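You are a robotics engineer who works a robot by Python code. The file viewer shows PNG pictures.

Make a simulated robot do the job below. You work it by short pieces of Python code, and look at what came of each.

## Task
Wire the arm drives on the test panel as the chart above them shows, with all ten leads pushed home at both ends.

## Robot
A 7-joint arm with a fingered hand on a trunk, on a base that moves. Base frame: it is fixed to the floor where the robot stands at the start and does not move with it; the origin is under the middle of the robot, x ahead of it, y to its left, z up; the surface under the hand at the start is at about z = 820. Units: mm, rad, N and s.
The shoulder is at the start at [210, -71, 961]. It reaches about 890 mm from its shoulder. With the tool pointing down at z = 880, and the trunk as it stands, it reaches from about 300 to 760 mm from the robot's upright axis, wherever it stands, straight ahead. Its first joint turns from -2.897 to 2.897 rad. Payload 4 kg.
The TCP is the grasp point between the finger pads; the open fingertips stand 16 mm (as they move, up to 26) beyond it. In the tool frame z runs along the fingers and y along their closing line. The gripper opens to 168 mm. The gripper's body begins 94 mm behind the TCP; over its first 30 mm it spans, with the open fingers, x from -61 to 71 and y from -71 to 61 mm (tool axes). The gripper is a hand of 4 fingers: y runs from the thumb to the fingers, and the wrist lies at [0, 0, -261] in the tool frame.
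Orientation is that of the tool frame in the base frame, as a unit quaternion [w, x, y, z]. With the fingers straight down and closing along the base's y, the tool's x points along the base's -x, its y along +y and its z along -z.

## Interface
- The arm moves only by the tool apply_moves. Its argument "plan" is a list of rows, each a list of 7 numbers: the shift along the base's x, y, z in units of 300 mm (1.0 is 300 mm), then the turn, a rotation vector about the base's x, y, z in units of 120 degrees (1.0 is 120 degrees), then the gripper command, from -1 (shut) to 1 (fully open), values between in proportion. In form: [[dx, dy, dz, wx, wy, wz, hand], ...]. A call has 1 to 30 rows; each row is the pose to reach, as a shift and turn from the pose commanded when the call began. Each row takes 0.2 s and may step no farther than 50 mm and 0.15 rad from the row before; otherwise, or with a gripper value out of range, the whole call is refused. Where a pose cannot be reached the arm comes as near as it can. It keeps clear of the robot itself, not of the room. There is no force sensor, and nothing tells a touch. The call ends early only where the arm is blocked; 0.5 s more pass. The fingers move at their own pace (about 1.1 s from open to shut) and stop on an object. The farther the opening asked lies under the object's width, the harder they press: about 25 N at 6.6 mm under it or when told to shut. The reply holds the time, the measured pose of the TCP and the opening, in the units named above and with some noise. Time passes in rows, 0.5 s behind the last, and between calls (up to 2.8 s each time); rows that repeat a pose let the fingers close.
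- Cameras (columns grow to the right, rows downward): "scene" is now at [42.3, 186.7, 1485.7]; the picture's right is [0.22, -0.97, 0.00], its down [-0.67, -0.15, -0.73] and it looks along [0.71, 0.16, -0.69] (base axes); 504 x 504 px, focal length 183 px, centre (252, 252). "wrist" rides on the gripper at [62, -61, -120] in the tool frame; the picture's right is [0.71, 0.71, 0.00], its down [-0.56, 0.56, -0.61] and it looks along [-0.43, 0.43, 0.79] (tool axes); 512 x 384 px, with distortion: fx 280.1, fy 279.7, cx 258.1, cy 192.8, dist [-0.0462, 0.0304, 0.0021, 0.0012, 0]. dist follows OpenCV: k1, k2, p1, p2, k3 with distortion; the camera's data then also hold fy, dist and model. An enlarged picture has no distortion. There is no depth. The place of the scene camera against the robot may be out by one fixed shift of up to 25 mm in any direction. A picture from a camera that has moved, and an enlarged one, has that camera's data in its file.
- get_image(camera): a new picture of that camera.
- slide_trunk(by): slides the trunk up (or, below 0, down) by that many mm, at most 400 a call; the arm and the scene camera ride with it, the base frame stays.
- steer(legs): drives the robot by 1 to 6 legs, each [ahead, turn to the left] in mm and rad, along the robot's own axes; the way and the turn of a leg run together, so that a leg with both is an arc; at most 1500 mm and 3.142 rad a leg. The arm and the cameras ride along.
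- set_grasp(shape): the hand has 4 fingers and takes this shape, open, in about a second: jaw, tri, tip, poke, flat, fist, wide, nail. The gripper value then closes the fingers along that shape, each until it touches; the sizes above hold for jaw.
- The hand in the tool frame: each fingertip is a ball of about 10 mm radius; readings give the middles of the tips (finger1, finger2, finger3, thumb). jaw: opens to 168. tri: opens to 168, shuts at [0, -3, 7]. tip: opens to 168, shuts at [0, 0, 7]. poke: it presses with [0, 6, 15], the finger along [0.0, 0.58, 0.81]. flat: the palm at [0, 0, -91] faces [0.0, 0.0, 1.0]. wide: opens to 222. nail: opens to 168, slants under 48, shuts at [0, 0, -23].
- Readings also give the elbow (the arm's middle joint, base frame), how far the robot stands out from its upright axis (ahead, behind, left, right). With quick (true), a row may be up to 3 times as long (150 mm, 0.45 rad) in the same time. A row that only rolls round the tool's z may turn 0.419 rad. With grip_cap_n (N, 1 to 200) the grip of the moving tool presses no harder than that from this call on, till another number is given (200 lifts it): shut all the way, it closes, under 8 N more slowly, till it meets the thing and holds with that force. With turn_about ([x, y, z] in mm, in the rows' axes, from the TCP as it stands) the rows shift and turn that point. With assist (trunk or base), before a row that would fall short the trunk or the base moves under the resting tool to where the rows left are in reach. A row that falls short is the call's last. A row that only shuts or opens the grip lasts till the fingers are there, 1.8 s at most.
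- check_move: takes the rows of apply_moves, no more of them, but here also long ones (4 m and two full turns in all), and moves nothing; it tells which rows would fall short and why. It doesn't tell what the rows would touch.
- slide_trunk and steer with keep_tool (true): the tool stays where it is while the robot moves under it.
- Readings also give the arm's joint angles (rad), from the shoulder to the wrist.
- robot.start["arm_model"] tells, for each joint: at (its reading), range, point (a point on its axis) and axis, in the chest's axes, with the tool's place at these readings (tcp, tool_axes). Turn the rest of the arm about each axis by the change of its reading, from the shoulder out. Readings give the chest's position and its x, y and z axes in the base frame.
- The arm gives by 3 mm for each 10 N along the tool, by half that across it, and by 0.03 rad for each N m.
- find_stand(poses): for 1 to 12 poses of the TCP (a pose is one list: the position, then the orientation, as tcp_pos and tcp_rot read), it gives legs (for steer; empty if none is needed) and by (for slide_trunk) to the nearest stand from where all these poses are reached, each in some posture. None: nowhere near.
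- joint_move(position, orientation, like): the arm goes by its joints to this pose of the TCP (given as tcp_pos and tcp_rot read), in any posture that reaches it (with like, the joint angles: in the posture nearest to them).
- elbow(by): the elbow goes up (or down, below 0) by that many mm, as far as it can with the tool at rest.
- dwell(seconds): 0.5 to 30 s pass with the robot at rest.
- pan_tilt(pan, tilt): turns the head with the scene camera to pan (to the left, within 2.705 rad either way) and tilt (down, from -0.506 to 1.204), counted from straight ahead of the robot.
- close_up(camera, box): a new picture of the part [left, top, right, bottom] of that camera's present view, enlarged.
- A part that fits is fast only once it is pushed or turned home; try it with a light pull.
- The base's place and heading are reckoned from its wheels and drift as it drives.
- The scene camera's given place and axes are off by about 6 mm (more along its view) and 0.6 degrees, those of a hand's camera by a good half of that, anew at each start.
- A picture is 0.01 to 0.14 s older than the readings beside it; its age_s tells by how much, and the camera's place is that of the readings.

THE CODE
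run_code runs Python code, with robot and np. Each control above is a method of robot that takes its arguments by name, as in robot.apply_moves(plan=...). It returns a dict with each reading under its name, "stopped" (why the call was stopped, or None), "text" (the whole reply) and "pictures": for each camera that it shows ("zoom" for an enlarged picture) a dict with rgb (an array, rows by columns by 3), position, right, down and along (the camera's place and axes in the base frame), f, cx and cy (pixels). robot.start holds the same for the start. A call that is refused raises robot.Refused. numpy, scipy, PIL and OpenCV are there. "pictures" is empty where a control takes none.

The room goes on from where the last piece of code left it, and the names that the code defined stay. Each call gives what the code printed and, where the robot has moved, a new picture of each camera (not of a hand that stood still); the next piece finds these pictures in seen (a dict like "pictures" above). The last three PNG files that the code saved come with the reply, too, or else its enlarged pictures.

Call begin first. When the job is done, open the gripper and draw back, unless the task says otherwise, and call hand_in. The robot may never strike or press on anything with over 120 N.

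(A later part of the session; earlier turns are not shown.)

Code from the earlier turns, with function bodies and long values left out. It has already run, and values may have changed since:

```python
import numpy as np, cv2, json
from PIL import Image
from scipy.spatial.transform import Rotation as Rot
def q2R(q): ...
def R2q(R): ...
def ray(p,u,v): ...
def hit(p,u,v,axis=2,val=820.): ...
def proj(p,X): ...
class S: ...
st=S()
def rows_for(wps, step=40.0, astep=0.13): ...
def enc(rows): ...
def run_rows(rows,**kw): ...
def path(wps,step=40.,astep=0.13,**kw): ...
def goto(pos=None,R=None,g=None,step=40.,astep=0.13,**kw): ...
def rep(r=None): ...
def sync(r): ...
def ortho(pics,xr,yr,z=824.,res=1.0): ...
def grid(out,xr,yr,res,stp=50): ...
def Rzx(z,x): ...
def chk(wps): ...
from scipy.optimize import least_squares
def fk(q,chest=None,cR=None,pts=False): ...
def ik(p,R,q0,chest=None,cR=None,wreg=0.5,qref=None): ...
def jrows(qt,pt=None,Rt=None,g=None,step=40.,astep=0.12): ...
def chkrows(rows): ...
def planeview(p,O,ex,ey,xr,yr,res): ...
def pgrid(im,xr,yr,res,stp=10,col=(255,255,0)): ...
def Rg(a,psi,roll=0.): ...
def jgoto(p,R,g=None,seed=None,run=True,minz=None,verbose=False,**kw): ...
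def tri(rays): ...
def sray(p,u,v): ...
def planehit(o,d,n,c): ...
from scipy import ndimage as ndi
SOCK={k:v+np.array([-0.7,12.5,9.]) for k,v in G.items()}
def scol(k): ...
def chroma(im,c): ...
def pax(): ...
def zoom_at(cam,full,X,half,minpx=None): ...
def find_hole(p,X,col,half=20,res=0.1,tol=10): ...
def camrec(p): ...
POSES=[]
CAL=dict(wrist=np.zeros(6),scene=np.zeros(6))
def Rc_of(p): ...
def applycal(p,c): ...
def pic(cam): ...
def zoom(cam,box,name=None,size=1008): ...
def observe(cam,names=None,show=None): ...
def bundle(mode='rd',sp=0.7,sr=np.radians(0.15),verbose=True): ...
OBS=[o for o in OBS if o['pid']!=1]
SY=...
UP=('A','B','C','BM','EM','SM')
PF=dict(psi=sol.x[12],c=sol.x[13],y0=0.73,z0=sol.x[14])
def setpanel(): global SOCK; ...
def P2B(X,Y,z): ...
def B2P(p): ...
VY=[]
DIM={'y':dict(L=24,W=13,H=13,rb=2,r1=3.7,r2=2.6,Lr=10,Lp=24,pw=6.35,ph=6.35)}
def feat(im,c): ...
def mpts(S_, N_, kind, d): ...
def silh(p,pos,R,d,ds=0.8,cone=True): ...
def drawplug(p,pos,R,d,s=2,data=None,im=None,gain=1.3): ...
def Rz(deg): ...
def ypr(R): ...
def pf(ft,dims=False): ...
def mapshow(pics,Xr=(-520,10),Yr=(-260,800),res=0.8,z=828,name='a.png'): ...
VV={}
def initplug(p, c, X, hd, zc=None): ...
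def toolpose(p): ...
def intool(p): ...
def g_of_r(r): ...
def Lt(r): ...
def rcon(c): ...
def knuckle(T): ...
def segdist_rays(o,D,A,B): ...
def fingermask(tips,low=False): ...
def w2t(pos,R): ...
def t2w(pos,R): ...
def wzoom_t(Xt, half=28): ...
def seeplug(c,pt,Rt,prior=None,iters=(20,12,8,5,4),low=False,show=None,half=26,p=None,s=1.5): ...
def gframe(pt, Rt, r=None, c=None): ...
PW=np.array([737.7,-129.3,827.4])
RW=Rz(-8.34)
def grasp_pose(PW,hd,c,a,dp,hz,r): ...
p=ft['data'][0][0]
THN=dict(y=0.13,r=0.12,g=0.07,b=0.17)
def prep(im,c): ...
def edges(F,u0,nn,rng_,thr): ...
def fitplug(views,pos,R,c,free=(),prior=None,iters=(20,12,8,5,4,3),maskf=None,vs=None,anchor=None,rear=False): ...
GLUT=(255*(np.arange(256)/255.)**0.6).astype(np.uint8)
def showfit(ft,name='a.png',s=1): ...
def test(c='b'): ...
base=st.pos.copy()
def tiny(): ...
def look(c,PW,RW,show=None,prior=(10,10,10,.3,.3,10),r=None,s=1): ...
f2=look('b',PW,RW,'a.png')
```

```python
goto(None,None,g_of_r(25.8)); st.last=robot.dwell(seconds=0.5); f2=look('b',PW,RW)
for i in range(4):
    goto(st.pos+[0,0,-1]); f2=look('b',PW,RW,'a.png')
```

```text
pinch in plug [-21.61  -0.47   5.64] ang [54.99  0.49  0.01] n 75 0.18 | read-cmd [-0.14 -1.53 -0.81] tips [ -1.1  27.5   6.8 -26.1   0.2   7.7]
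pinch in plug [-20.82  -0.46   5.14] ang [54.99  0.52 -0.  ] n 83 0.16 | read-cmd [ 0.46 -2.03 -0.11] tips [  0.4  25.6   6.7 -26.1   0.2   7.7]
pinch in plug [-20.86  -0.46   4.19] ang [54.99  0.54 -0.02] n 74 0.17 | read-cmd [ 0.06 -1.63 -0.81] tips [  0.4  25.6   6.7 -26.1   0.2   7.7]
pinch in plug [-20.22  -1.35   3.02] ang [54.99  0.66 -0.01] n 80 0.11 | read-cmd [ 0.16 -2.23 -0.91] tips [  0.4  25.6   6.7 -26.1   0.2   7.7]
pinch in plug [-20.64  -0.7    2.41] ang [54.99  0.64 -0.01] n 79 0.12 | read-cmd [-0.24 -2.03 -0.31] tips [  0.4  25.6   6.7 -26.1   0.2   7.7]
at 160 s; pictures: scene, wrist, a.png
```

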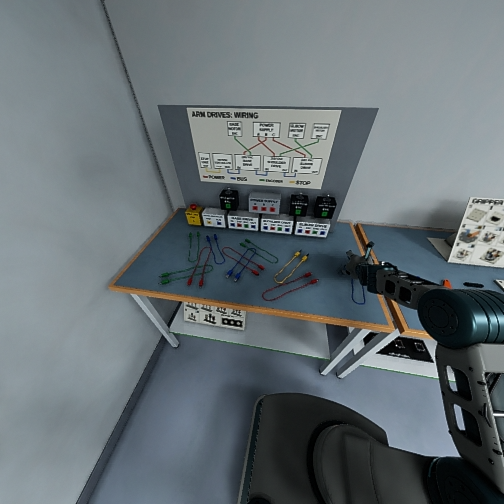

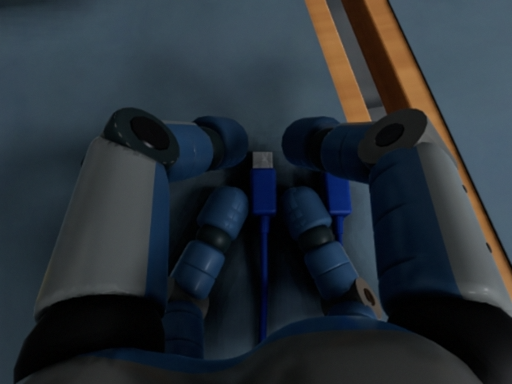

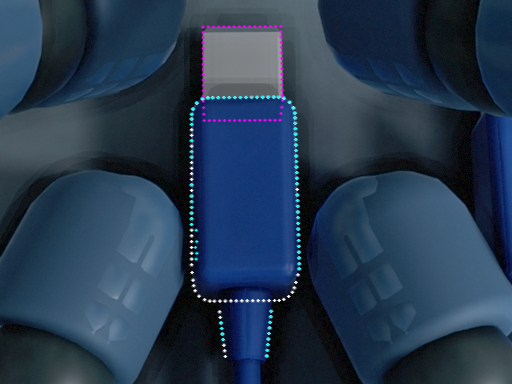

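```python
goto(None,None,g_of_r(20.5)); st.last=robot.dwell(seconds=1); print(st.last['opening'],st.last['fingertips']); f2=look('b',PW,RW,'a.png',prior=(3,3,3,3,3,10))
goto(st.pos+[0,0,8],step=4); st.last=robot.dwell(seconds=0.5); print(st.last['opening'],st.last['fingertips']); f3=look('b',*t2w(f2['pos'],f2['R']),'b.png',prior=(3,3,3,3,3,10))
```

```text
25.4 [[8.2, 0.2, 0.5], [-0.2, 19.6, 4.1], [-20.1, -0.7, 4.1], [0.4, -13.3, 1.0]]
pinch in plug [-21.8    2.07   9.55] ang [54.97 -6.81  0.91] n 18 0.82 | read-cmd [-0.24 -2.03 -0.41] tips [ -0.2  19.6   4.1 -20.1  -0.7   4.1]
25.5 [[7.3, 0.3, -0.7], [-0.2, 19.6, 4.1], [-20.1, -0.7, 4.1], [0.4, -13.3, 1.0]]
pinch in plug [-21.98   2.08  10.03] ang [54.99 -8.08  0.77] n 22 0.99 | read-cmd [ 0.16 -2.13 -0.11] tips [ -0.2  19.6   4.1 -20.1  -0.7   4.1]
at 164 s; pictures: scene, wrist, a.png, b.png
```

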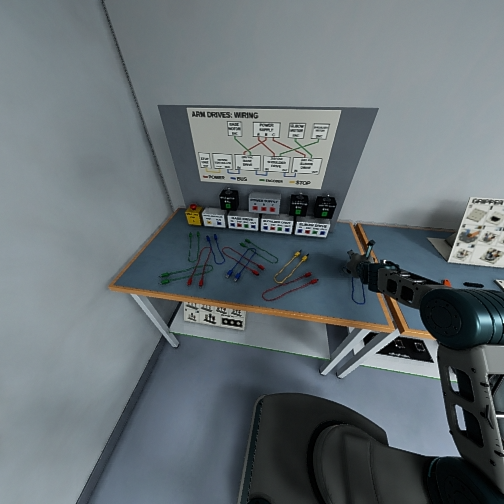

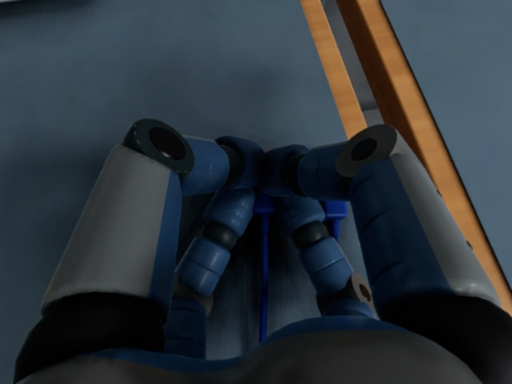

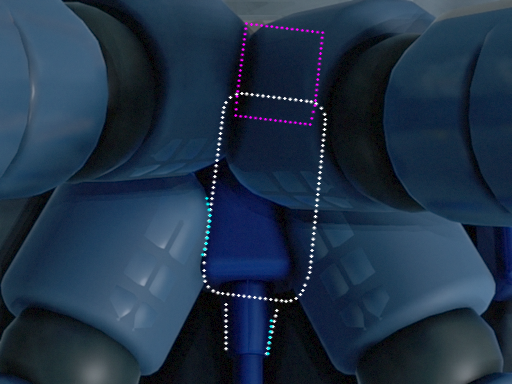

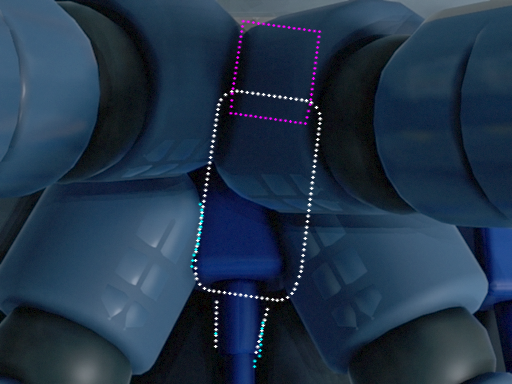

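```python
goto(st.pos+[0,0,40],step=10)
p1=np.array([640,-60,990.]); R1=Rg(55,55)
t=chk([(p1,R1,None)]); print(t[:200])
if t.startswith('every'):
    goto(p1,R1,step=20,astep=0.08); st.last=robot.dwell(seconds=0.5); print(st.last['opening'],st.last['fingertips'])
    sc=pic('scene'); zs=zoom_at('scene',sc,st.pos,30); Image.fromarray(GLUT[zs['rgb']]).resize((1008,1008),Image.LANCZOS).save('a.png')
```

```text
every row is in reach
fingertips at the last pose, as now bent (base frame): [[646.0, -63.0, 994.0], [650.0, -72.0, 976.0], [627.0, -57.0, 975.0], [637.0, -51.0, 996.0]]
25.5 [[7.3, 0.3, -0.7], [-0.2, 19.6, 4.1], [-20.1, -0.7, 4.1], [0.4, -13.3, 1.0]]
at 169 s; pictures: scene, wrist, a.png
```

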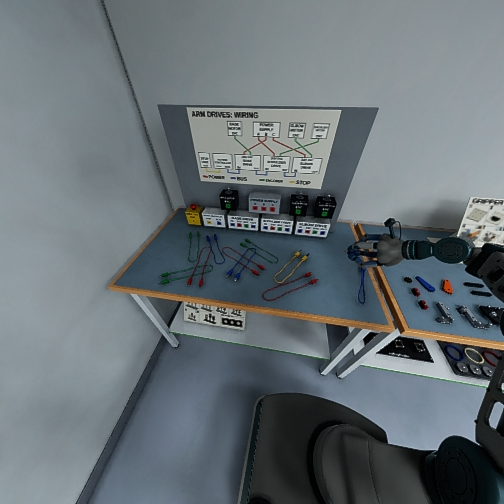

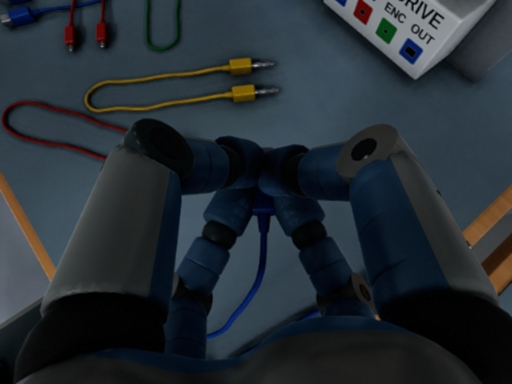

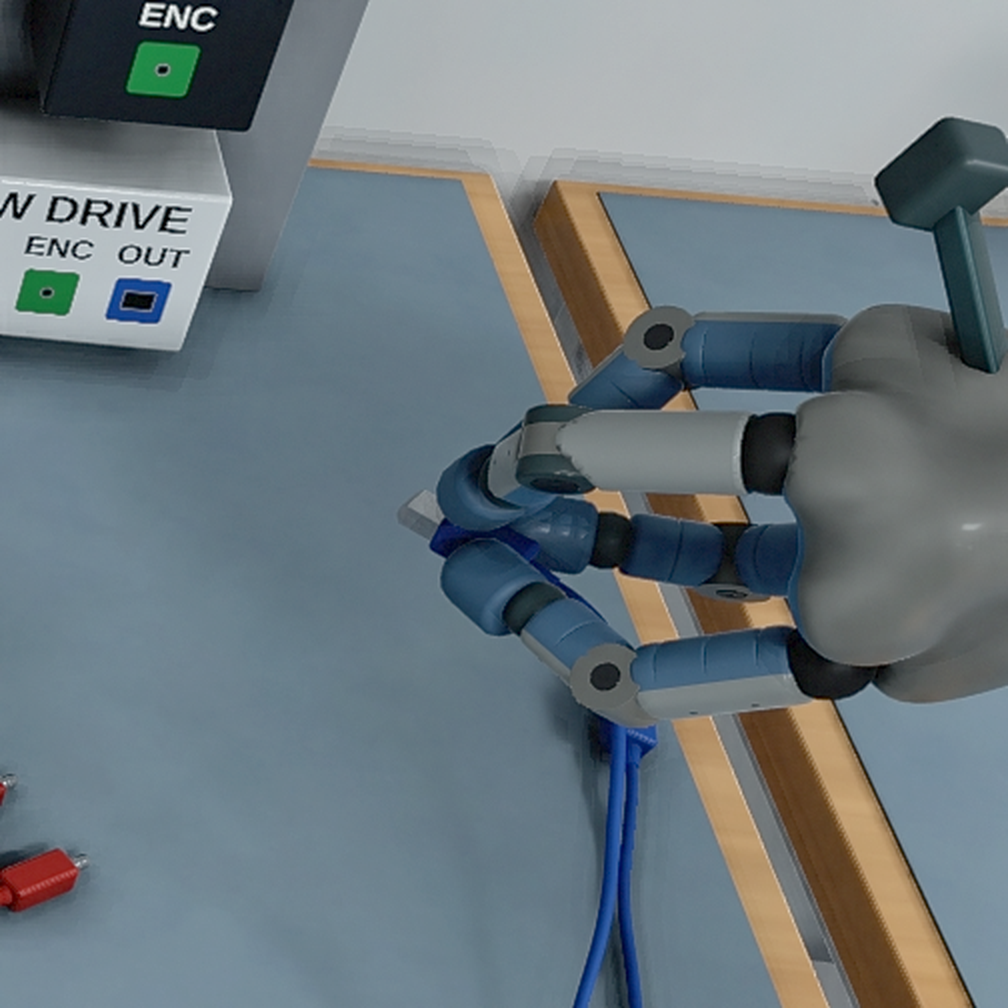

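```python
pg,Rg_=grasp_pose(PW+[0,30,0],-4,'b',55,21,11,24)
goto(pg+[0,0,40],Rg_,step=20,astep=0.08); goto(pg+[0,0,0.5],step=8)
for cap in (12,8,5,3):
    r=goto(None,None,-1,grip_cap_n=cap); st.last=robot.dwell(seconds=1); print(cap,st.last['opening'],st.last['fingertips'])
    z_=wzoom_t(Lt(24)+[0,0,8],30); Image.fromarray(GLUT[z_['rgb']]).save('cap%d.png'%cap)
Image.fromarray(np.vstack([np.hstack([np.array(Image.open('cap%d.png'%c)) for c in cc]) for cc in ((12,8),(5,3))])).save('a.png')
```

```text
12 24.8 [[8.5, -0.1, 0.0], [-0.2, 19.6, 4.1], [-20.4, 0.0, 6.5], [0.4, -13.3, 1.0]]
8 27.2 [[11.0, -0.2, 0.9], [0.1, 20.1, 5.9], [-21.0, 0.4, 6.4], [-0.4, -15.5, 3.0]]
5 27.1 [[16.0, 0.2, 3.4], [-0.3, 21.2, 5.6], [-21.0, 0.4, 6.4], [0.1, -17.9, 3.9]]
3 26.7 [[17.5, -0.2, 4.9], [-0.3, 21.2, 5.6], [-21.4, 0.5, 5.4], [-0.3, -19.8, 5.1]]
at 188 s; pictures: scene, wrist, cap5.png, cap3.png, a.png
```

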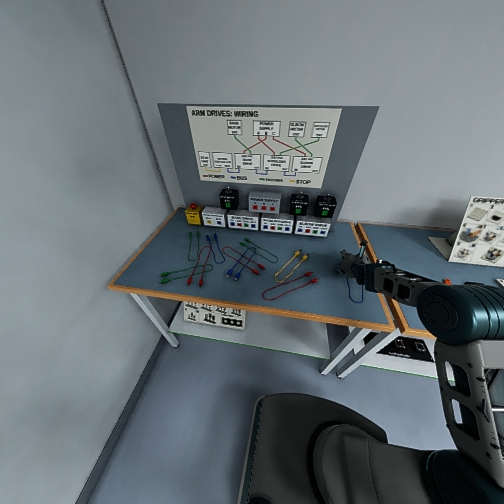

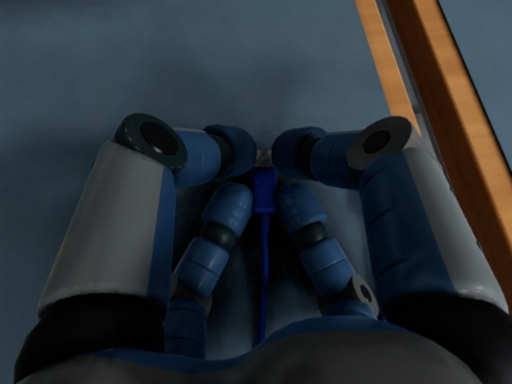

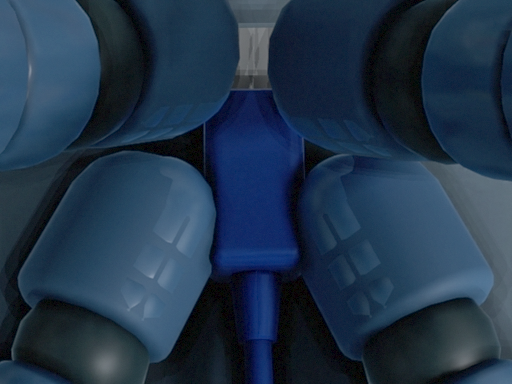

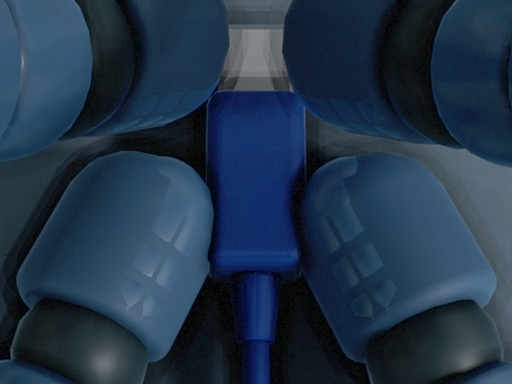

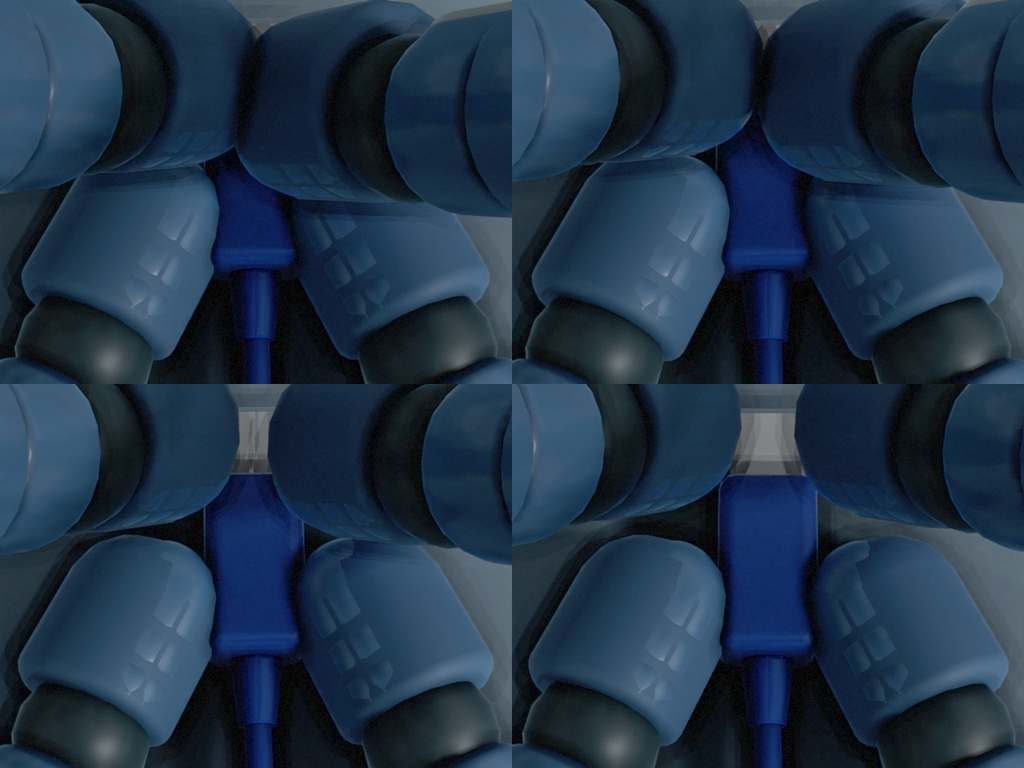

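```python
goto(st.pos+[0,0,-1.5]); goto(None,None,g_of_r(24.5)); st.last=robot.dwell(seconds=1); print(st.last['opening'],st.last['fingertips'])
PW=PW+[0,30,0]; RW=Rz(-4)
f2=look('b',PW,RW,'a.png'); PW,RW=t2w(f2['pos'],f2['R']); print(PW,ypr(RW))
z00=st.pos[2]
for i in range(7):
    goto(st.pos+[0,0,-1]); f2=look('b',PW,RW,'b.png',r=24.5)
goto(st.pos+[0,0,5]); 
```

```text
29.8 [[24.2, 0.3, 7.1], [0.1, 23.5, 5.5], [-23.3, -0.4, 6.4], [0.0, -23.6, 7.0]]
pinch in plug [-21.13  -0.04   2.82] ang [54.99 -0.56 -0.03] n 75 0.15 | read-cmd [ 2.03 -1.06  0.3 ] tips [  0.1  23.5   5.5 -23.3  -0.4   6.4]
[737.64 -99.43 828.16] [-4.56 -0.01 -0.03]
pinch in plug [-21.23  -0.03   1.73] ang [54.99 -0.52 -0.02] n 81 0.13 | read-cmd [ 1.93 -0.96  1.5 ] tips [  0.2  23.7   7.  -23.3  -0.4   6.4]
pinch in plug [-21.37  -0.07   1.79] ang [54.99 -0.61 -0.05] n 80 0.17 | read-cmd [ 1.73 -0.96  2.4 ] tips [  0.2  23.7   7.  -23.3  -0.4   6.4]
pinch in plug [-21.53  -0.05   1.95] ang [54.98 -0.75 -0.05] n 80 0.17 | read-cmd [ 1.53 -0.86  3.5 ] tips [  0.2  23.7   7.  -24.5  -0.2   7.7]
pinch in plug [-21.52  -0.05   1.95] ang [54.98 -0.77 -0.04] n 77 0.19 | read-cmd [ 1.53 -0.86  4.4 ] tips [  0.2  23.7   7.  -24.5  -0.2   7.7]
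pinch in plug [-21.4    0.04   1.09] ang [54.98 -1.63 -0.04] n 74 0.15 | read-cmd [ 0.33 -1.06  4.9 ] tips [  0.9  24.5   5.6 -22.9   0.5   5.5]
pinch in plug [-21.53   0.     1.17] ang [54.98 -1.53 -0.06] n 79 0.20 | read-cmd [ 0.23 -1.06  5.9 ] tips [  0.9  24.5   5.6 -22.9   0.5   5.5]
pinch in plug [-21.95  -0.13   1.24] ang [54.99 -0.49 -0.05] n 78 0.14 | read-cmd [-0.17 -1.16  7.1 ] tips [  0.4  24.    7.3 -23.6   0.1   7. ]
at 196 s; pictures: scene, wrist, a.png, b.png
```

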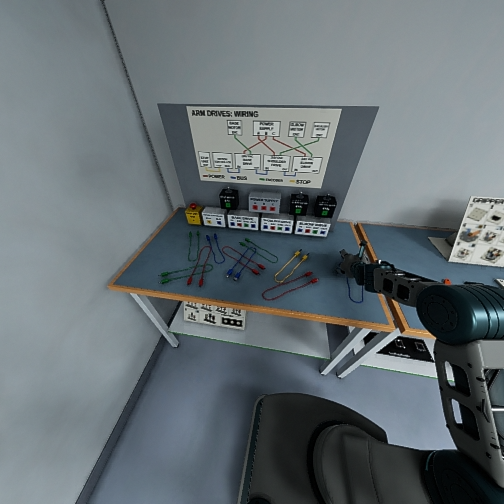

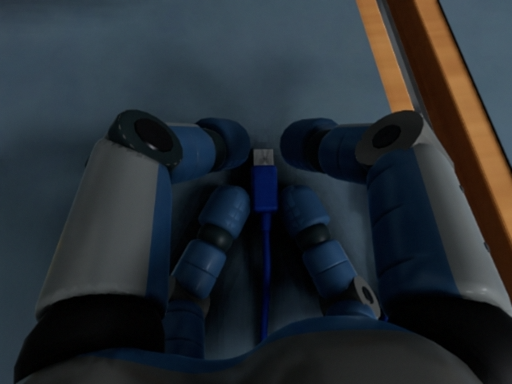

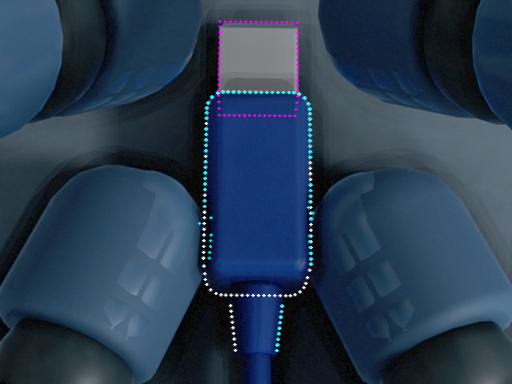

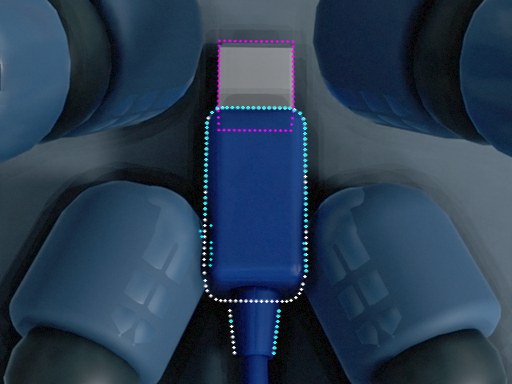

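```python
goto(None,None,g_of_r(28)); goto(st.pos+[0,0,60],step=10); 
r=jgoto([520,-60,1050],Rg(35,0),verbose=True); print(st.last['stands out'])
ims=[]
for pan,tilt in ((1.5,0.9),(2.7,0.9),(-2.2,0.9)):
    robot.pan_tilt(pan=pan,tilt=tilt); ims.append(pic('scene')['rgb'])
Image.fromarray(np.hstack(ims)).save('a.png')
st.last=robot.pan_tilt(pan=0.0,tilt=0.757); print(st.last['text'])
```

```text
ik [ 1.63 -2.01  0.06  1.69  0.32  0.79  2.45] 0.001313545140487137 bbox [520.   -89.01 934.65] [ 695.94  -60.   1050.  ]
every row is in reach

[555.0, 255.0, 267.0, 267.0]
time: 211.2
tcp_pos: [521.2, -62.6, 1050.3]
tcp_rot: [-0.115, 0.881, -0.363, 0.28]
opening: 36.5
shape: jaw
fingertips: [[27.7, 0.5, 6.8], [-0.2, 28.6, 6.9], [-28.7, 0.3, 7.2], [-0.7, -27.5, 6.0]]
joint angles: [1.58, -1.976, 0.03, 1.726, 0.325, 0.785, 2.452]
elbow: [97.9, -148.4, 1284.4]
trunk travel left (down, up): [-503.0, 87.0]
robot x, y, heading: [-1.7, 3.3, 0.002]
stands out: [555.0, 255.0, 267.0, 267.0]
chest position: [0.0, 1.0, 1019.4]
chest axes: [[1.0, 0.0, 0.0], [0.0, 1.0, 0.0], [0.0, 0.0, 1.0]]
head pan, tilt: [0.002, 0.759]
at 211 s; pictures: scene, wrist, a.png
```

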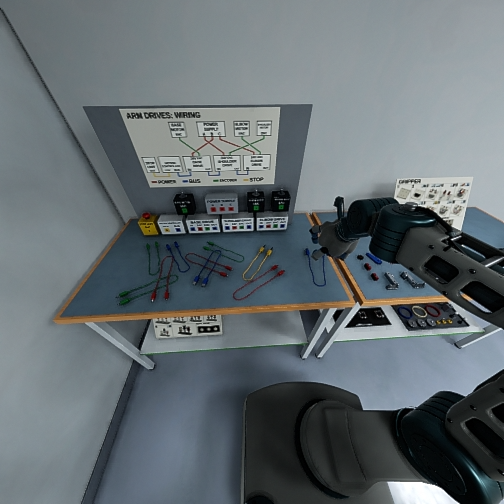

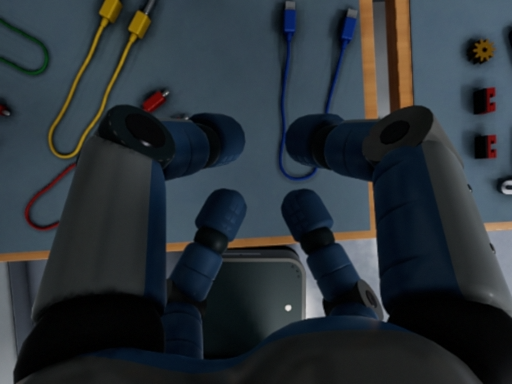

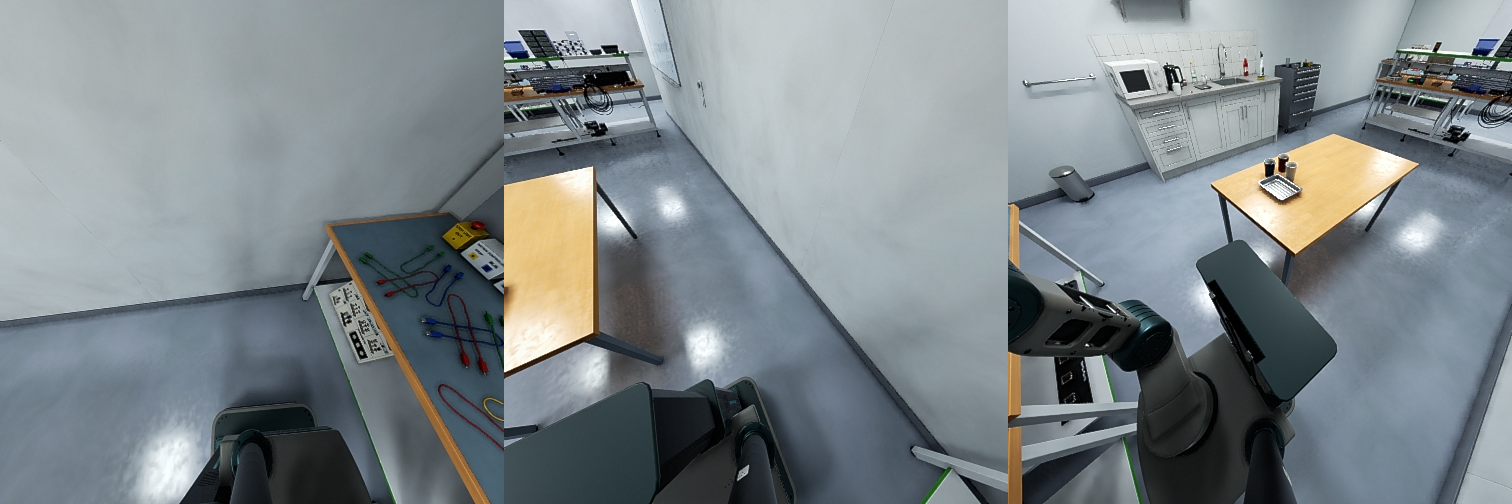

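```python
robot.pan_tilt(pan=2.7,tilt=0.9); p=robot.get_image(camera='scene')['pictures']['scene']
print('table corner',hit(p,94,333,2,740),'leg',hit(p,158,361,2,0),'wall',hit(p,300,290,2,0),hit(p,430,445,2,0))
robot.pan_tilt(pan=1.5,tilt=0.9); p=robot.get_image(camera='scene')['pictures']['scene']
print('wall',hit(p,100,316,2,0),hit(p,280,294,2,0),'bench leg',hit(p,306,298,2,0),'shelf',hit(p,400,490,2,200))
st.last=robot.pan_tilt(pan=0.0,tilt=0.757); tiny()
```

```text
table corner [-558.96 -240.52  740.  ] leg [-596.25 -296.6     0.  ] wall [-623.84  890.7     0.  ] [461.99 999.78   0.  ]
wall [-1215.5    844.49     0.  ] [235.28 927.55   0.  ] bench leg [447.54 875.72   0.  ] shelf [ 557.54 -101.14  200.  ]
at 218 s; pictures: scene, wrist
```

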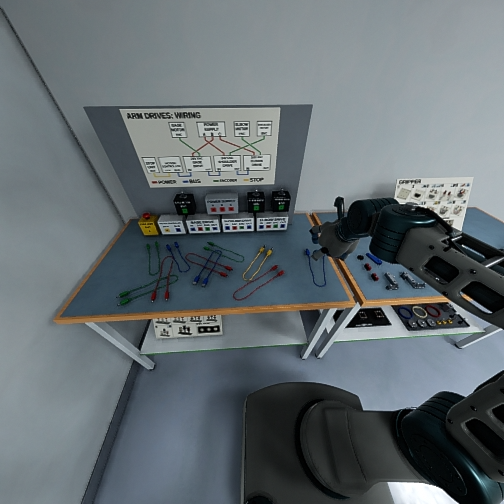

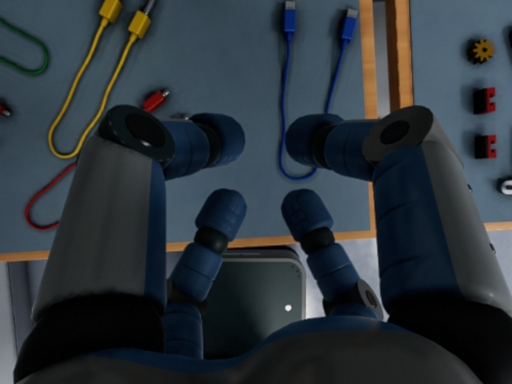

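```python
r=robot.steer(legs=[[0,float(np.radians(-46.3))],[-200,0],[0,float(np.radians(97.2))],[241,0],[0,float(np.radians(-47.2))]]); print(r['text']); sync(r)
st.last=robot.pan_tilt(pan=-0.15,tilt=0.757)
```

```text
time: 229.2
tcp_pos: [534.8, 308.3, 1051.5]
tcp_rot: [-0.123, 0.893, -0.334, 0.275]
opening: 36.5
shape: jaw
fingertips: [[27.7, 0.5, 6.8], [-0.2, 28.6, 6.9], [-28.7, 0.3, 7.2], [-0.7, -27.5, 6.0]]
joint angles: [1.576, -1.974, 0.026, 1.73, 0.328, 0.787, 2.452]
elbow: [122.3, 193.4, 1281.1]
trunk travel left (down, up): [-504.0, 86.0]
robot x, y, heading: [13.5, 337.7, 0.065]
stands out: [554.0, 260.0, 267.0, 267.0]
chest position: [13.2, 334.3, 1019.2]
chest axes: [[0.9975, 0.0709, 0.0], [-0.0709, 0.9975, -0.0001], [0.0, 0.0001, 1.0]]
head pan, tilt: [0.002, 0.757]
at 230 s; pictures: scene, wrist
```

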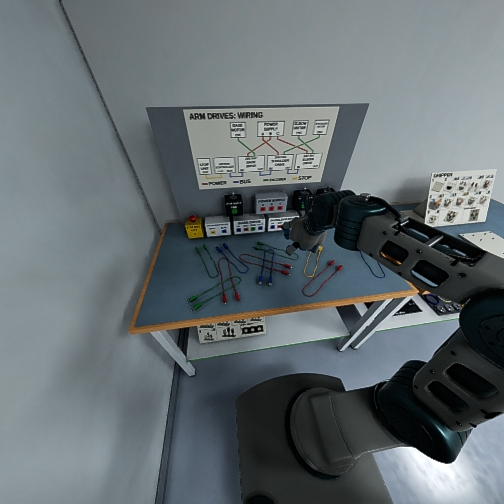

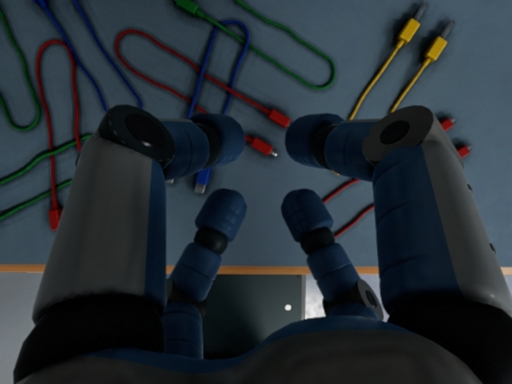

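```python
OBS_old,POSES_old=OBS,POSES; POSE0=POSES[0]['full']
def wzoom_t(Xt,half=28):
    full=intool(dict(raw=dict(POSE0),rgb=np.zeros((384,512,3),np.uint8)))
    return intool(zoom_at('wrist',full,np.array(Xt,float),half))
OBS=[]; POSES=[]
for (X,Y,z),a,ps,nms in [((-170,330,1000),70,5,['B_IN','B_24','B_OUT','A','C','S_IN','S_ENC','BM']),((-150,560,1000),70,15,['STOP_OUT','MC_STOP','MC_BUS','B_IN','BM']),((-150,100,1000),70,-5,['S_ENC','S_OUT','E_IN','E_ENC','E_OUT','EM','SM','C'])]:
    r=jgoto(P2B(X,Y,z),Rg(a,ps),g=0.6)
    if r is None: continue
    rep(); o=observe('wrist',nms); print({k:(h['X']-SOCK[k]).round(1).tolist() for k,h in o.items()})
o=observe('scene',['STOP_OUT','MC_STOP','MC_BUS','B_IN','B_ENC','B_OUT','BM','A','C','S_IN']); print({k:(h['X']-SOCK[k]).round(1).tolist() for k,h in o.items()}); tiny()
```

```text
t 232.0 tcp [713.7, 377.5, 999.3] err [ 0.95 -0.18 -0.7 ] rerr(deg) [-0.15  0.04 -0.07] open 134.3 q [1.443, -1.909, 0.51, 1.7, 0.433, -0.23, 2.623] elbow [244.6, 258.3, 1228.1]
{'B_IN': [-0.1, 1.6, -0.1], 'B_24': [-0.1, 1.5, -0.0], 'B_OUT': [-0.1, 1.3, 0.2], 'A': [-0.1, 1.3, 0.3], 'C': [-0.1, 1.3, 0.5], 'S_IN': [-0.1, 1.3, 0.4], 'S_ENC': [-0.1, 1.4, 0.6]}
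t 233.7 tcp [720.8, 608.0, 998.7] err [ 2.98 -0.49 -1.3 ] rerr(deg) [ 0.16  0.11 -0.15] open 134.3 q [1.0, -1.848, 0.731, 1.339, 0.614, -0.054, 2.658] elbow [295.7, 366.6, 1187.3]
{'STOP_OUT': [-0.2, 3.1, -1.8], 'MC_STOP': [-0.2, 2.3, -1.3], 'MC_BUS': [-0.1, 2.1, -1.3], 'B_IN': [-0.1, 1.8, -1.0]}
t 236.8 tcp [749.1, 148.8, 1001.2] err [ 1.49 -0.65  1.2 ] rerr(deg) [-0.06 -0.11 -0.03] open 134.3 q [1.524, -1.463, 0.49, 1.672, 0.096, -0.239, 2.414] elbow [248.9, 175.9, 1218.8]
{'S_ENC': [-0.2, 2.7, -1.0], 'S_OUT': [-0.2, 2.7, -1.0], 'E_IN': [-0.2, 2.7, -0.8], 'E_ENC': [-0.2, 2.8, -0.9], 'E_OUT': [-0.2, 2.9, -0.7], 'EM': [-0.2, 2.4, -0.8], 'SM': [-0.2, 2.6, -0.8]}
{'STOP_OUT': [0.1, -1.6, 0.3], 'MC_STOP': [0.1, -1.5, 0.6], 'MC_BUS': [0.1, -1.4, 0.7], 'B_IN': [0.1, -1.3, 0.9], 'B_ENC': [0.1, -1.1, 1.0], 'B_OUT': [0.1, -0.9, 1.1], 'BM': [0.1, -1.3, 0.6], 'A': [0.1, -0.9, 0.9], 'C': [0.0, -0.6, 1.0], 'S_IN': [0.0, -0.7, 1.3]}
at 237 s; pictures: scene, wrist
```

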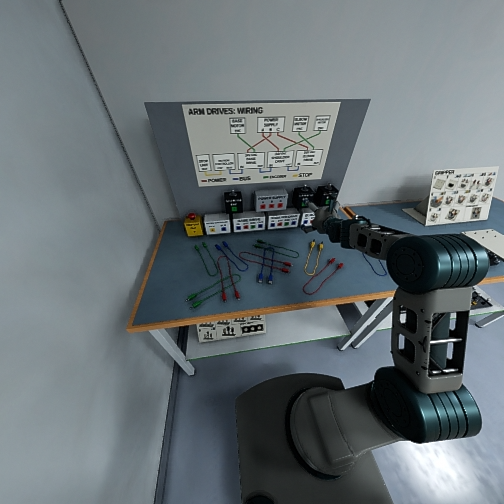

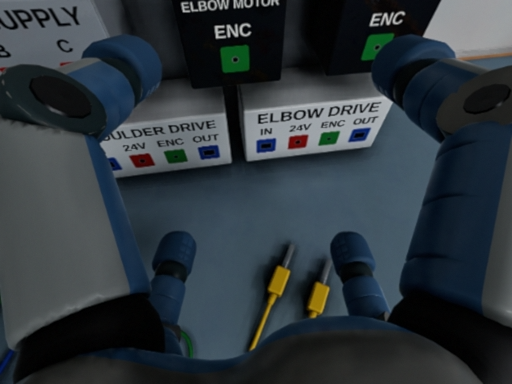

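```python
def sockP(k,pf_):
    n=np.array([np.cos(pf_[0]),np.sin(pf_[0]),0]); l=np.array([-n[1],n[0],0]); return n*pf_[1]+l*(SY[k]+pf_[2])+np.array([0,0,pf_[3]+(118 if k in UP else 0)])
def reloc():
    wp=sorted({o['pid'] for o in OBS if POSES[o['pid']]['cam']=='wrist'}); cs0=CAL['scene'].copy()
    def f(x):
        res=[]; dp=x[10:].reshape(-1,6)
        for o in OBS:
            P=POSES[o['pid']]; X=sockP(o['k'],x[:4])
            if P['cam']=='wrist':
                c=applycal(o['cam'],CAL['wrist']); d=dp[wp.index(o['pid'])]; tc=np.array(P['rd']['tcp_pos']); X=Rot.from_rotvec(-d[3:]).apply(X-tc-d[:3])+tc
            else: c=applycal(o['cam'],x[4:10])
            res+=list((proj(c,X)-o['uv'])/0.15)
        return np.r_[res,(dp[:,:3]/0.6).ravel(),(dp[:,3:]/0.002).ravel(),(x[4:7]-cs0[:3])/5,(x[7:10]-cs0[3:])/0.005,(x[3]-860.6)/0.4]
    s=least_squares(f,np.r_[PF['psi'],PF['c'],PF['y0'],PF['z0'],cs0,np.zeros(6*len(wp))],x_scale='jac')
    PF.update(psi=s.x[0],c=s.x[1],y0=s.x[2],z0=s.x[3]); setpanel(); CAL['scene']=s.x[4:10].copy()
    print(np.degrees(s.x[0]),s.x[1:4],CAL['scene'][:3],np.degrees(CAL['scene'][3:]),'rms',np.sqrt((s.fun[:2*len(OBS)]**2).mean())*0.15,s.x[10:].reshape(-1,6)[:,:3])
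reloc()
def PSI(): return np.degrees(PF['psi'])
def tablemap(name='a.png',Xr=(-500,15),Yr=(-250,800),res=0.8):
    full=pic('scene'); ps=[]
    c=np.array([proj(full,P2B(X,Y,828)) for X in Xr for Y in Yr]); lo=np.clip(c.min(0),0,504); hi=np.clip(c.max(0),0,504)
    nx=int(np.ceil((hi[0]-lo[0])/82)); ny=int(np.ceil((hi[1]-lo[1])/82))
    for y in np.linspace(hi[1]-84,lo[1],ny):
        for x in np.linspace(lo[0],hi[0]-84,nx):
            x=int(np.clip(x,0,420)); y=int(np.clip(y,0,420)); ps.append(zoom('scene',[x,y,x+84,y+84]))
    st.map=ps; return mapshow(ps,Xr,Yr,res,name=name)
PARK=lambda: (P2B(-330,-230,1060),Rg(35,-25))
r=jgoto(*PARK(),g=g_of_r(28),verbose=True); rep(); tablemap();
```

```text
3.885963276682458 [906.21  -0.17 860.51] [-14.6  -5.4   5. ] [ 0.07 -0.19  0.  ] rms 0.08857264728751792 [[-0.08  0.45 -0.4 ]
 [-0.09  0.05  0.01]
 [ 0.2  -0.53  0.6 ]]
ik [ 1.36 -0.47  0.63  0.79 -0.49  1.1   2.48] 0.01831472541823722 bbox [ 590.48 -190.59 1002.45] [ 757.26  111.96 1060.  ]
every row is in reach

t 239.5 tcp [592.3, -188.5, 1061.4] err [1.82 2.09 1.4 ] rerr(deg) [ 0.06  0.27 -0.13] open 36.2 q [1.316, -0.415, 0.621, 0.792, -0.506, 1.105, 2.487] elbow [250.3, 44.9, 1196.5]
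at 240 s; pictures: scene, wrist, a.png
```

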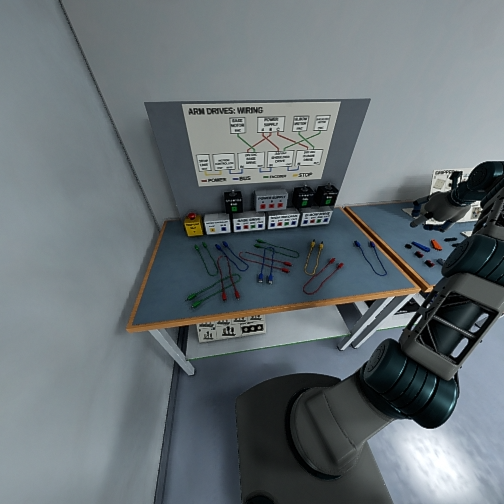

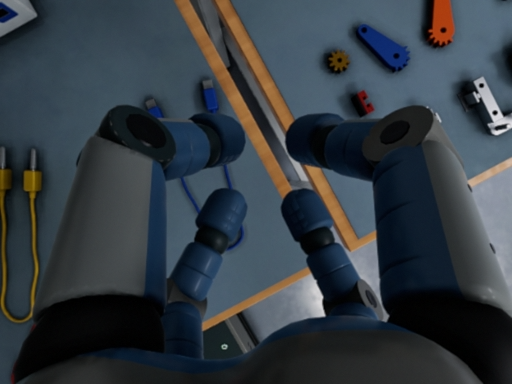

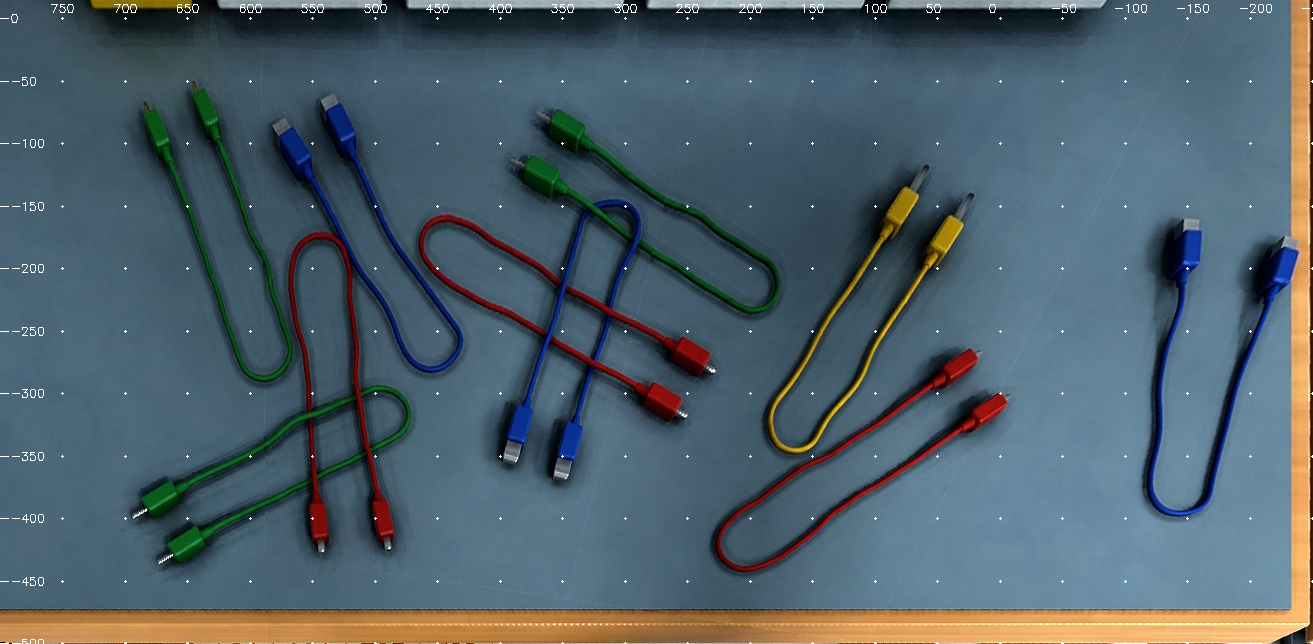

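```python
im=np.array(Image.open('cap3.png')).astype(float)
print(im[326:352,250:264].mean(1).T.round(0))
p=VY[1][1]; print(GLUT[p['rgb']][318:342,268:282].mean(1).T.round(0))
Image.fromarray(np.hstack([np.array(Image.open('cap3.png'))[250:378,192:320],GLUT[p['rgb']][250:378,210:338]])).resize((1024,512),Image.BICUBIC).save('a.png')
```

```text
[[ 22.  21.  21.  20.  21.  21.  22.  20.  22.  20.  15.  18.  26.   6.   0.   9.  11.  11.  14.  16.  15.  14.  12.  12.  15.  14.]
 [ 53.  52.  53.  52.  53.  53.  54.  53.  55.  54.  52.  52.  52.  34.  22.  26.  29.  29.  32.  33.  34.  34.  33.  33.  35.  35.]
 [113. 113. 113. 113. 113. 114. 114. 114. 116. 117. 117. 117. 114.  96.  82.  80.  82.  83.  86.  88.  89.  89.  89.  90.  90.  91.]]
[[153. 152. 152. 152. 152. 151. 150. 149. 128. 101. 108. 116. 120. 123. 127. 130. 132. 132. 132. 131. 131. 130. 131. 130.]
 [130. 129. 129. 129. 128. 127. 127. 127. 107.  78.  86.  97. 100. 102. 106. 109. 110. 111. 111. 110. 111. 110. 110. 110.]
 [ 19.  17.  18.  18.  19.  17.  21.  36.  16.   5.  13.  20.  15.  11.  15.  16.  17.  16.  15.  12.  15.  12.  14.  14.]]
at 240 s; pictures: a.png
```

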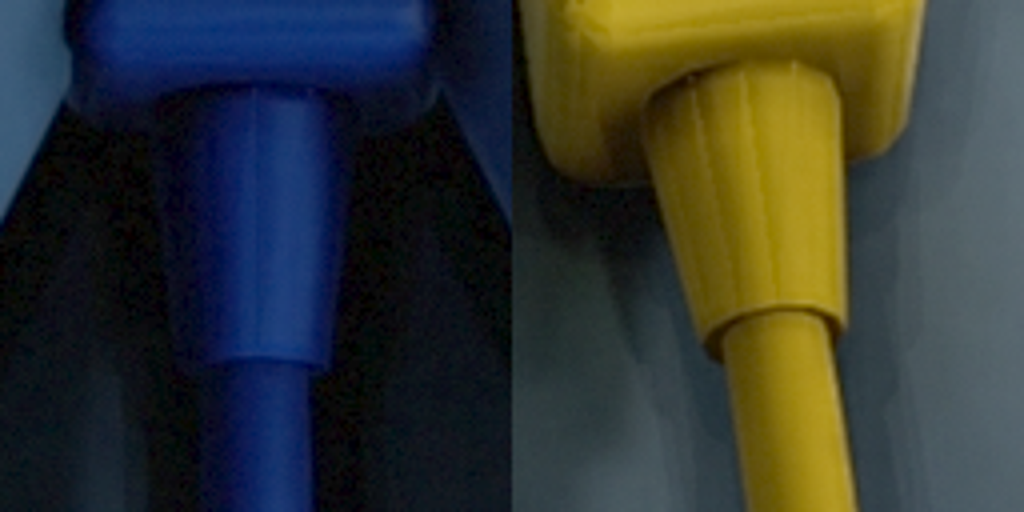

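```python
_silh0=silh
def silh(p,pos,R,d,ds=0.8,cone=True):
    S_,N_,K,u0,nn=_silh0(p,pos,R,d,ds,cone)
    o=R.T@(np.array(p['position'])-pos); v=o-np.array([-d['L']-d['Lr'],0,0]); v/=np.linalg.norm(v)
    if v[0]<0.05:
        t0=np.arctan2(v[2],v[1]); th=t0+np.radians(np.linspace(-35,35,11))
        N2=np.stack([0*th,np.cos(th),np.sin(th)],1); S2=np.tile([1.,0,0],(len(th),1)); K2=np.full(len(th),2)
        P=mpts(S2,N2,K2,d); a=proj(p,P@R.T+pos); b=proj(p,(P-[0.1,0,0])@R.T+pos); n2=b-a; n2/=np.linalg.norm(n2,axis=1)[:,None]
        return np.r_[S_,S2],np.r_[N_,N2],np.r_[K,K2],np.r_[u0,a],np.r_[nn,n2]
    return S_,N_,K,u0,nn
def rimedges(F,u0,nn,rng_,thr):
    ts=np.arange(-rng_-3,rng_+3.01,0.5); tt=np.stack([-nn[:,1],nn[:,0]],1); prof=0
    for w in (-1,0,1):
        X=(u0[:,None,:]+ts[None,:,None]*nn[:,None,:]+w*tt[:,None,:]).astype(np.float32)
        prof=prof+cv2.remap(F,X[...,0],X[...,1],cv2.INTER_LINEAR,borderMode=cv2.BORDER_REPLICATE)/3
    lum=prof[...,1:].sum(2); g=np.zeros_like(lum); g[:,1:-1]=-(lum[:,2:]-lum[:,:-2])/(lum[:,:-2]+10); g*=(prof[...,0]>thr*0.7)
    gm=ndi.gaussian_filter1d(g.mean(0),1.5); j0=int(np.argmax(gm[3:-3]))+3
    off=np.zeros(len(u0)); ok=np.zeros(len(u0),bool); h,w=F.shape[:2]
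    if gm[j0]<0.03: return off,ok
    for i in range(len(u0)):
        lo,hi=max(j0-4,1),min(j0+5,len(ts)-1); gg=-(lum[i,lo+1:hi+1]-lum[i,lo-1:hi-1]); w_=np.clip(gg-0.5*gg.max(),0,None)
        if g[i,lo:hi].max()>0.04 and 4<u0[i,0]<w-5 and 4<u0[i,1]<h-5: off[i]=(w_*ts[lo:hi]).sum()/w_.sum(); ok[i]=True
    return off,ok
def fitplug(views,pos,R,c,free=(),prior=None,iters=(20,12,8,5,4,3),maskf=None,vs=None,anchor=None,rear=False,cen=None,d=None):
    d=dict(d or DIM[c]); pos=np.array(pos,float); pos0,R0=(pos.copy(),R.copy()) if anchor is None else anchor
    Fs=[prep(p['rgb'],c) for p in views]
    prior=np.array([50,50,50,30,30,30.]) if prior is None else np.array(prior,float)
    nv=len(views) if vs else 0; sh=np.zeros((len(views),3)); nf=len(free); npri=6+3*nv
    SIG=1.0; cen=np.array([-20.,0,3]) if cen is None else cen
    for rg in iters:
        data=[]
        for p,F,s_ in zip(views,Fs,sh):
            S_,N_,K,u0,nn=silh(p,pos+s_,R,d); off,ok=edges(F,u0,nn,rg,THN[c])
            m=K==2
            if m.any(): off[m],ok[m]=rimedges(F,u0[m],nn[m],rg,THN[c])
            if maskf is not None: ok&=maskf(p,u0)
            if not rear: ok&=~((K==0)&(S_[:,0]<0)&(S_[:,2]<0.9)&(N_[:,0]<-0.02))
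            data.append((p,S_[ok],N_[ok],K[ok],(u0+off[:,None]*nn)[ok],nn[ok],len(ok)))
        def f(x):
            dd=dict(d); dd.update({k:x[6+i] for i,k in enumerate(free)})
            Rn=R@Rot.from_rotvec(x[3:6]).as_matrix(); pn=pos+x[:3]; shn=x[6+nf:].reshape(-1,3) if nv else sh
            res=[((proj(p,mpts(S_,N_,K,dd)@Rn.T+pn+s_).reshape(-1,2)-tg)*nn).sum(1)/SIG for (p,S_,N_,K,tg,nn,_),s_ in zip(data,shn) if len(K)]
            return np.concatenate(res+[R0.T@(pn+Rn@cen-pos0-R0@cen)/prior[:3],np.degrees(Rot.from_matrix(R0.T@Rn).as_rotvec())/prior[3:],x[6+nf:]/(vs or 1)])
        def loss(z):
            s2=(max(0.7,rg/4.)/SIG)**2; rho=np.empty((3,len(z))); t=1+z/s2
            rho[0]=s2*np.log(t); rho[1]=1/t; rho[2]=0
            rho[0,-npri:]=z[-npri:]; rho[1,-npri:]=1; return rho
        s=least_squares(f,np.r_[np.zeros(6),[d[k] for k in free],sh.ravel()[:3*nv]],loss=loss,x_scale=np.r_[1,1,1,.02,.02,.02,np.ones(nf+3*nv)],max_nfev=15)
        pos=pos+s.x[:3]; R=R@Rot.from_rotvec(s.x[3:6]).as_matrix(); d.update({k:float(s.x[6+i]) for i,k in enumerate(free)})
        if nv: sh=s.x[6+nf:].reshape(-1,3)
    r=s.fun[:-npri]*SIG
    try: sd=np.sqrt(np.diag(np.linalg.inv(s.jac.T@s.jac)))[:6]*np.r_[1,1,1,57.3,57.3,57.3]
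    except Exception: sd=np.full(6,np.nan)
    KK=np.concatenate([x[3] for x in data]); NN=np.concatenate([x[2] for x in data])
    return dict(pos=pos,R=R,d=d,n=len(r),N=sum(x[6] for x in data),med=float(np.median(np.abs(r))) if len(r) else 9,data=data,sd=sd,sh=sh,
                nrim=int(((KK==2)&(np.abs(r)<1)).sum()),nfront=int(((KK==0)&(NN[:,0]>0.6)&(np.abs(r)<1)).sum()))
for c_,views,f0 in [('y',[v[1] for v in VY],dict(pos=np.array([755.55,124.5,827.5]),R=Rz(-28.7))),('r',[v[1] for v in VV['r']],dict(pos=np.array([631.7,65.7,826.5]),R=Rz(-52.6))),('b',[v[1] for v in VV['b']],VV['bfit'])]:
    f_=fitplug(views,f0['pos'],f0['R'],c_,free=('Lr',),iters=(12,8,8,6,4),vs=0.7,rear=True,prior=[5,5,0.3,.2,.2,5]); pf(f_); print(f_['d']['Lr'],f_['nrim'],f_['nfront'])
showfit(f_)
```

```text
pos [755.54 124.45 827.66] ypr [-28.65  -0.12  -0.1 ] n 374 / 406 med 0.16 sd [0.41 0.41 0.25 0.15 0.14 0.06] 
10.020329790899979 33 57
pos [631.65  65.65 826.53] ypr [-52.63  -0.02   0.05] n 227 / 245 med 0.09 sd [0.5  0.49 0.27 0.18 0.19 0.09] 
9.936033994677484 11 34
pos [ 737.74 -129.3   827.36] ypr [-8.25  0.05 -0.14] n 348 / 401 med 0.22 sd [0.41 0.41 0.25 0.15 0.15 0.06] 
10.085293462082863 33 50
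at 240 s; pictures: a.png
```

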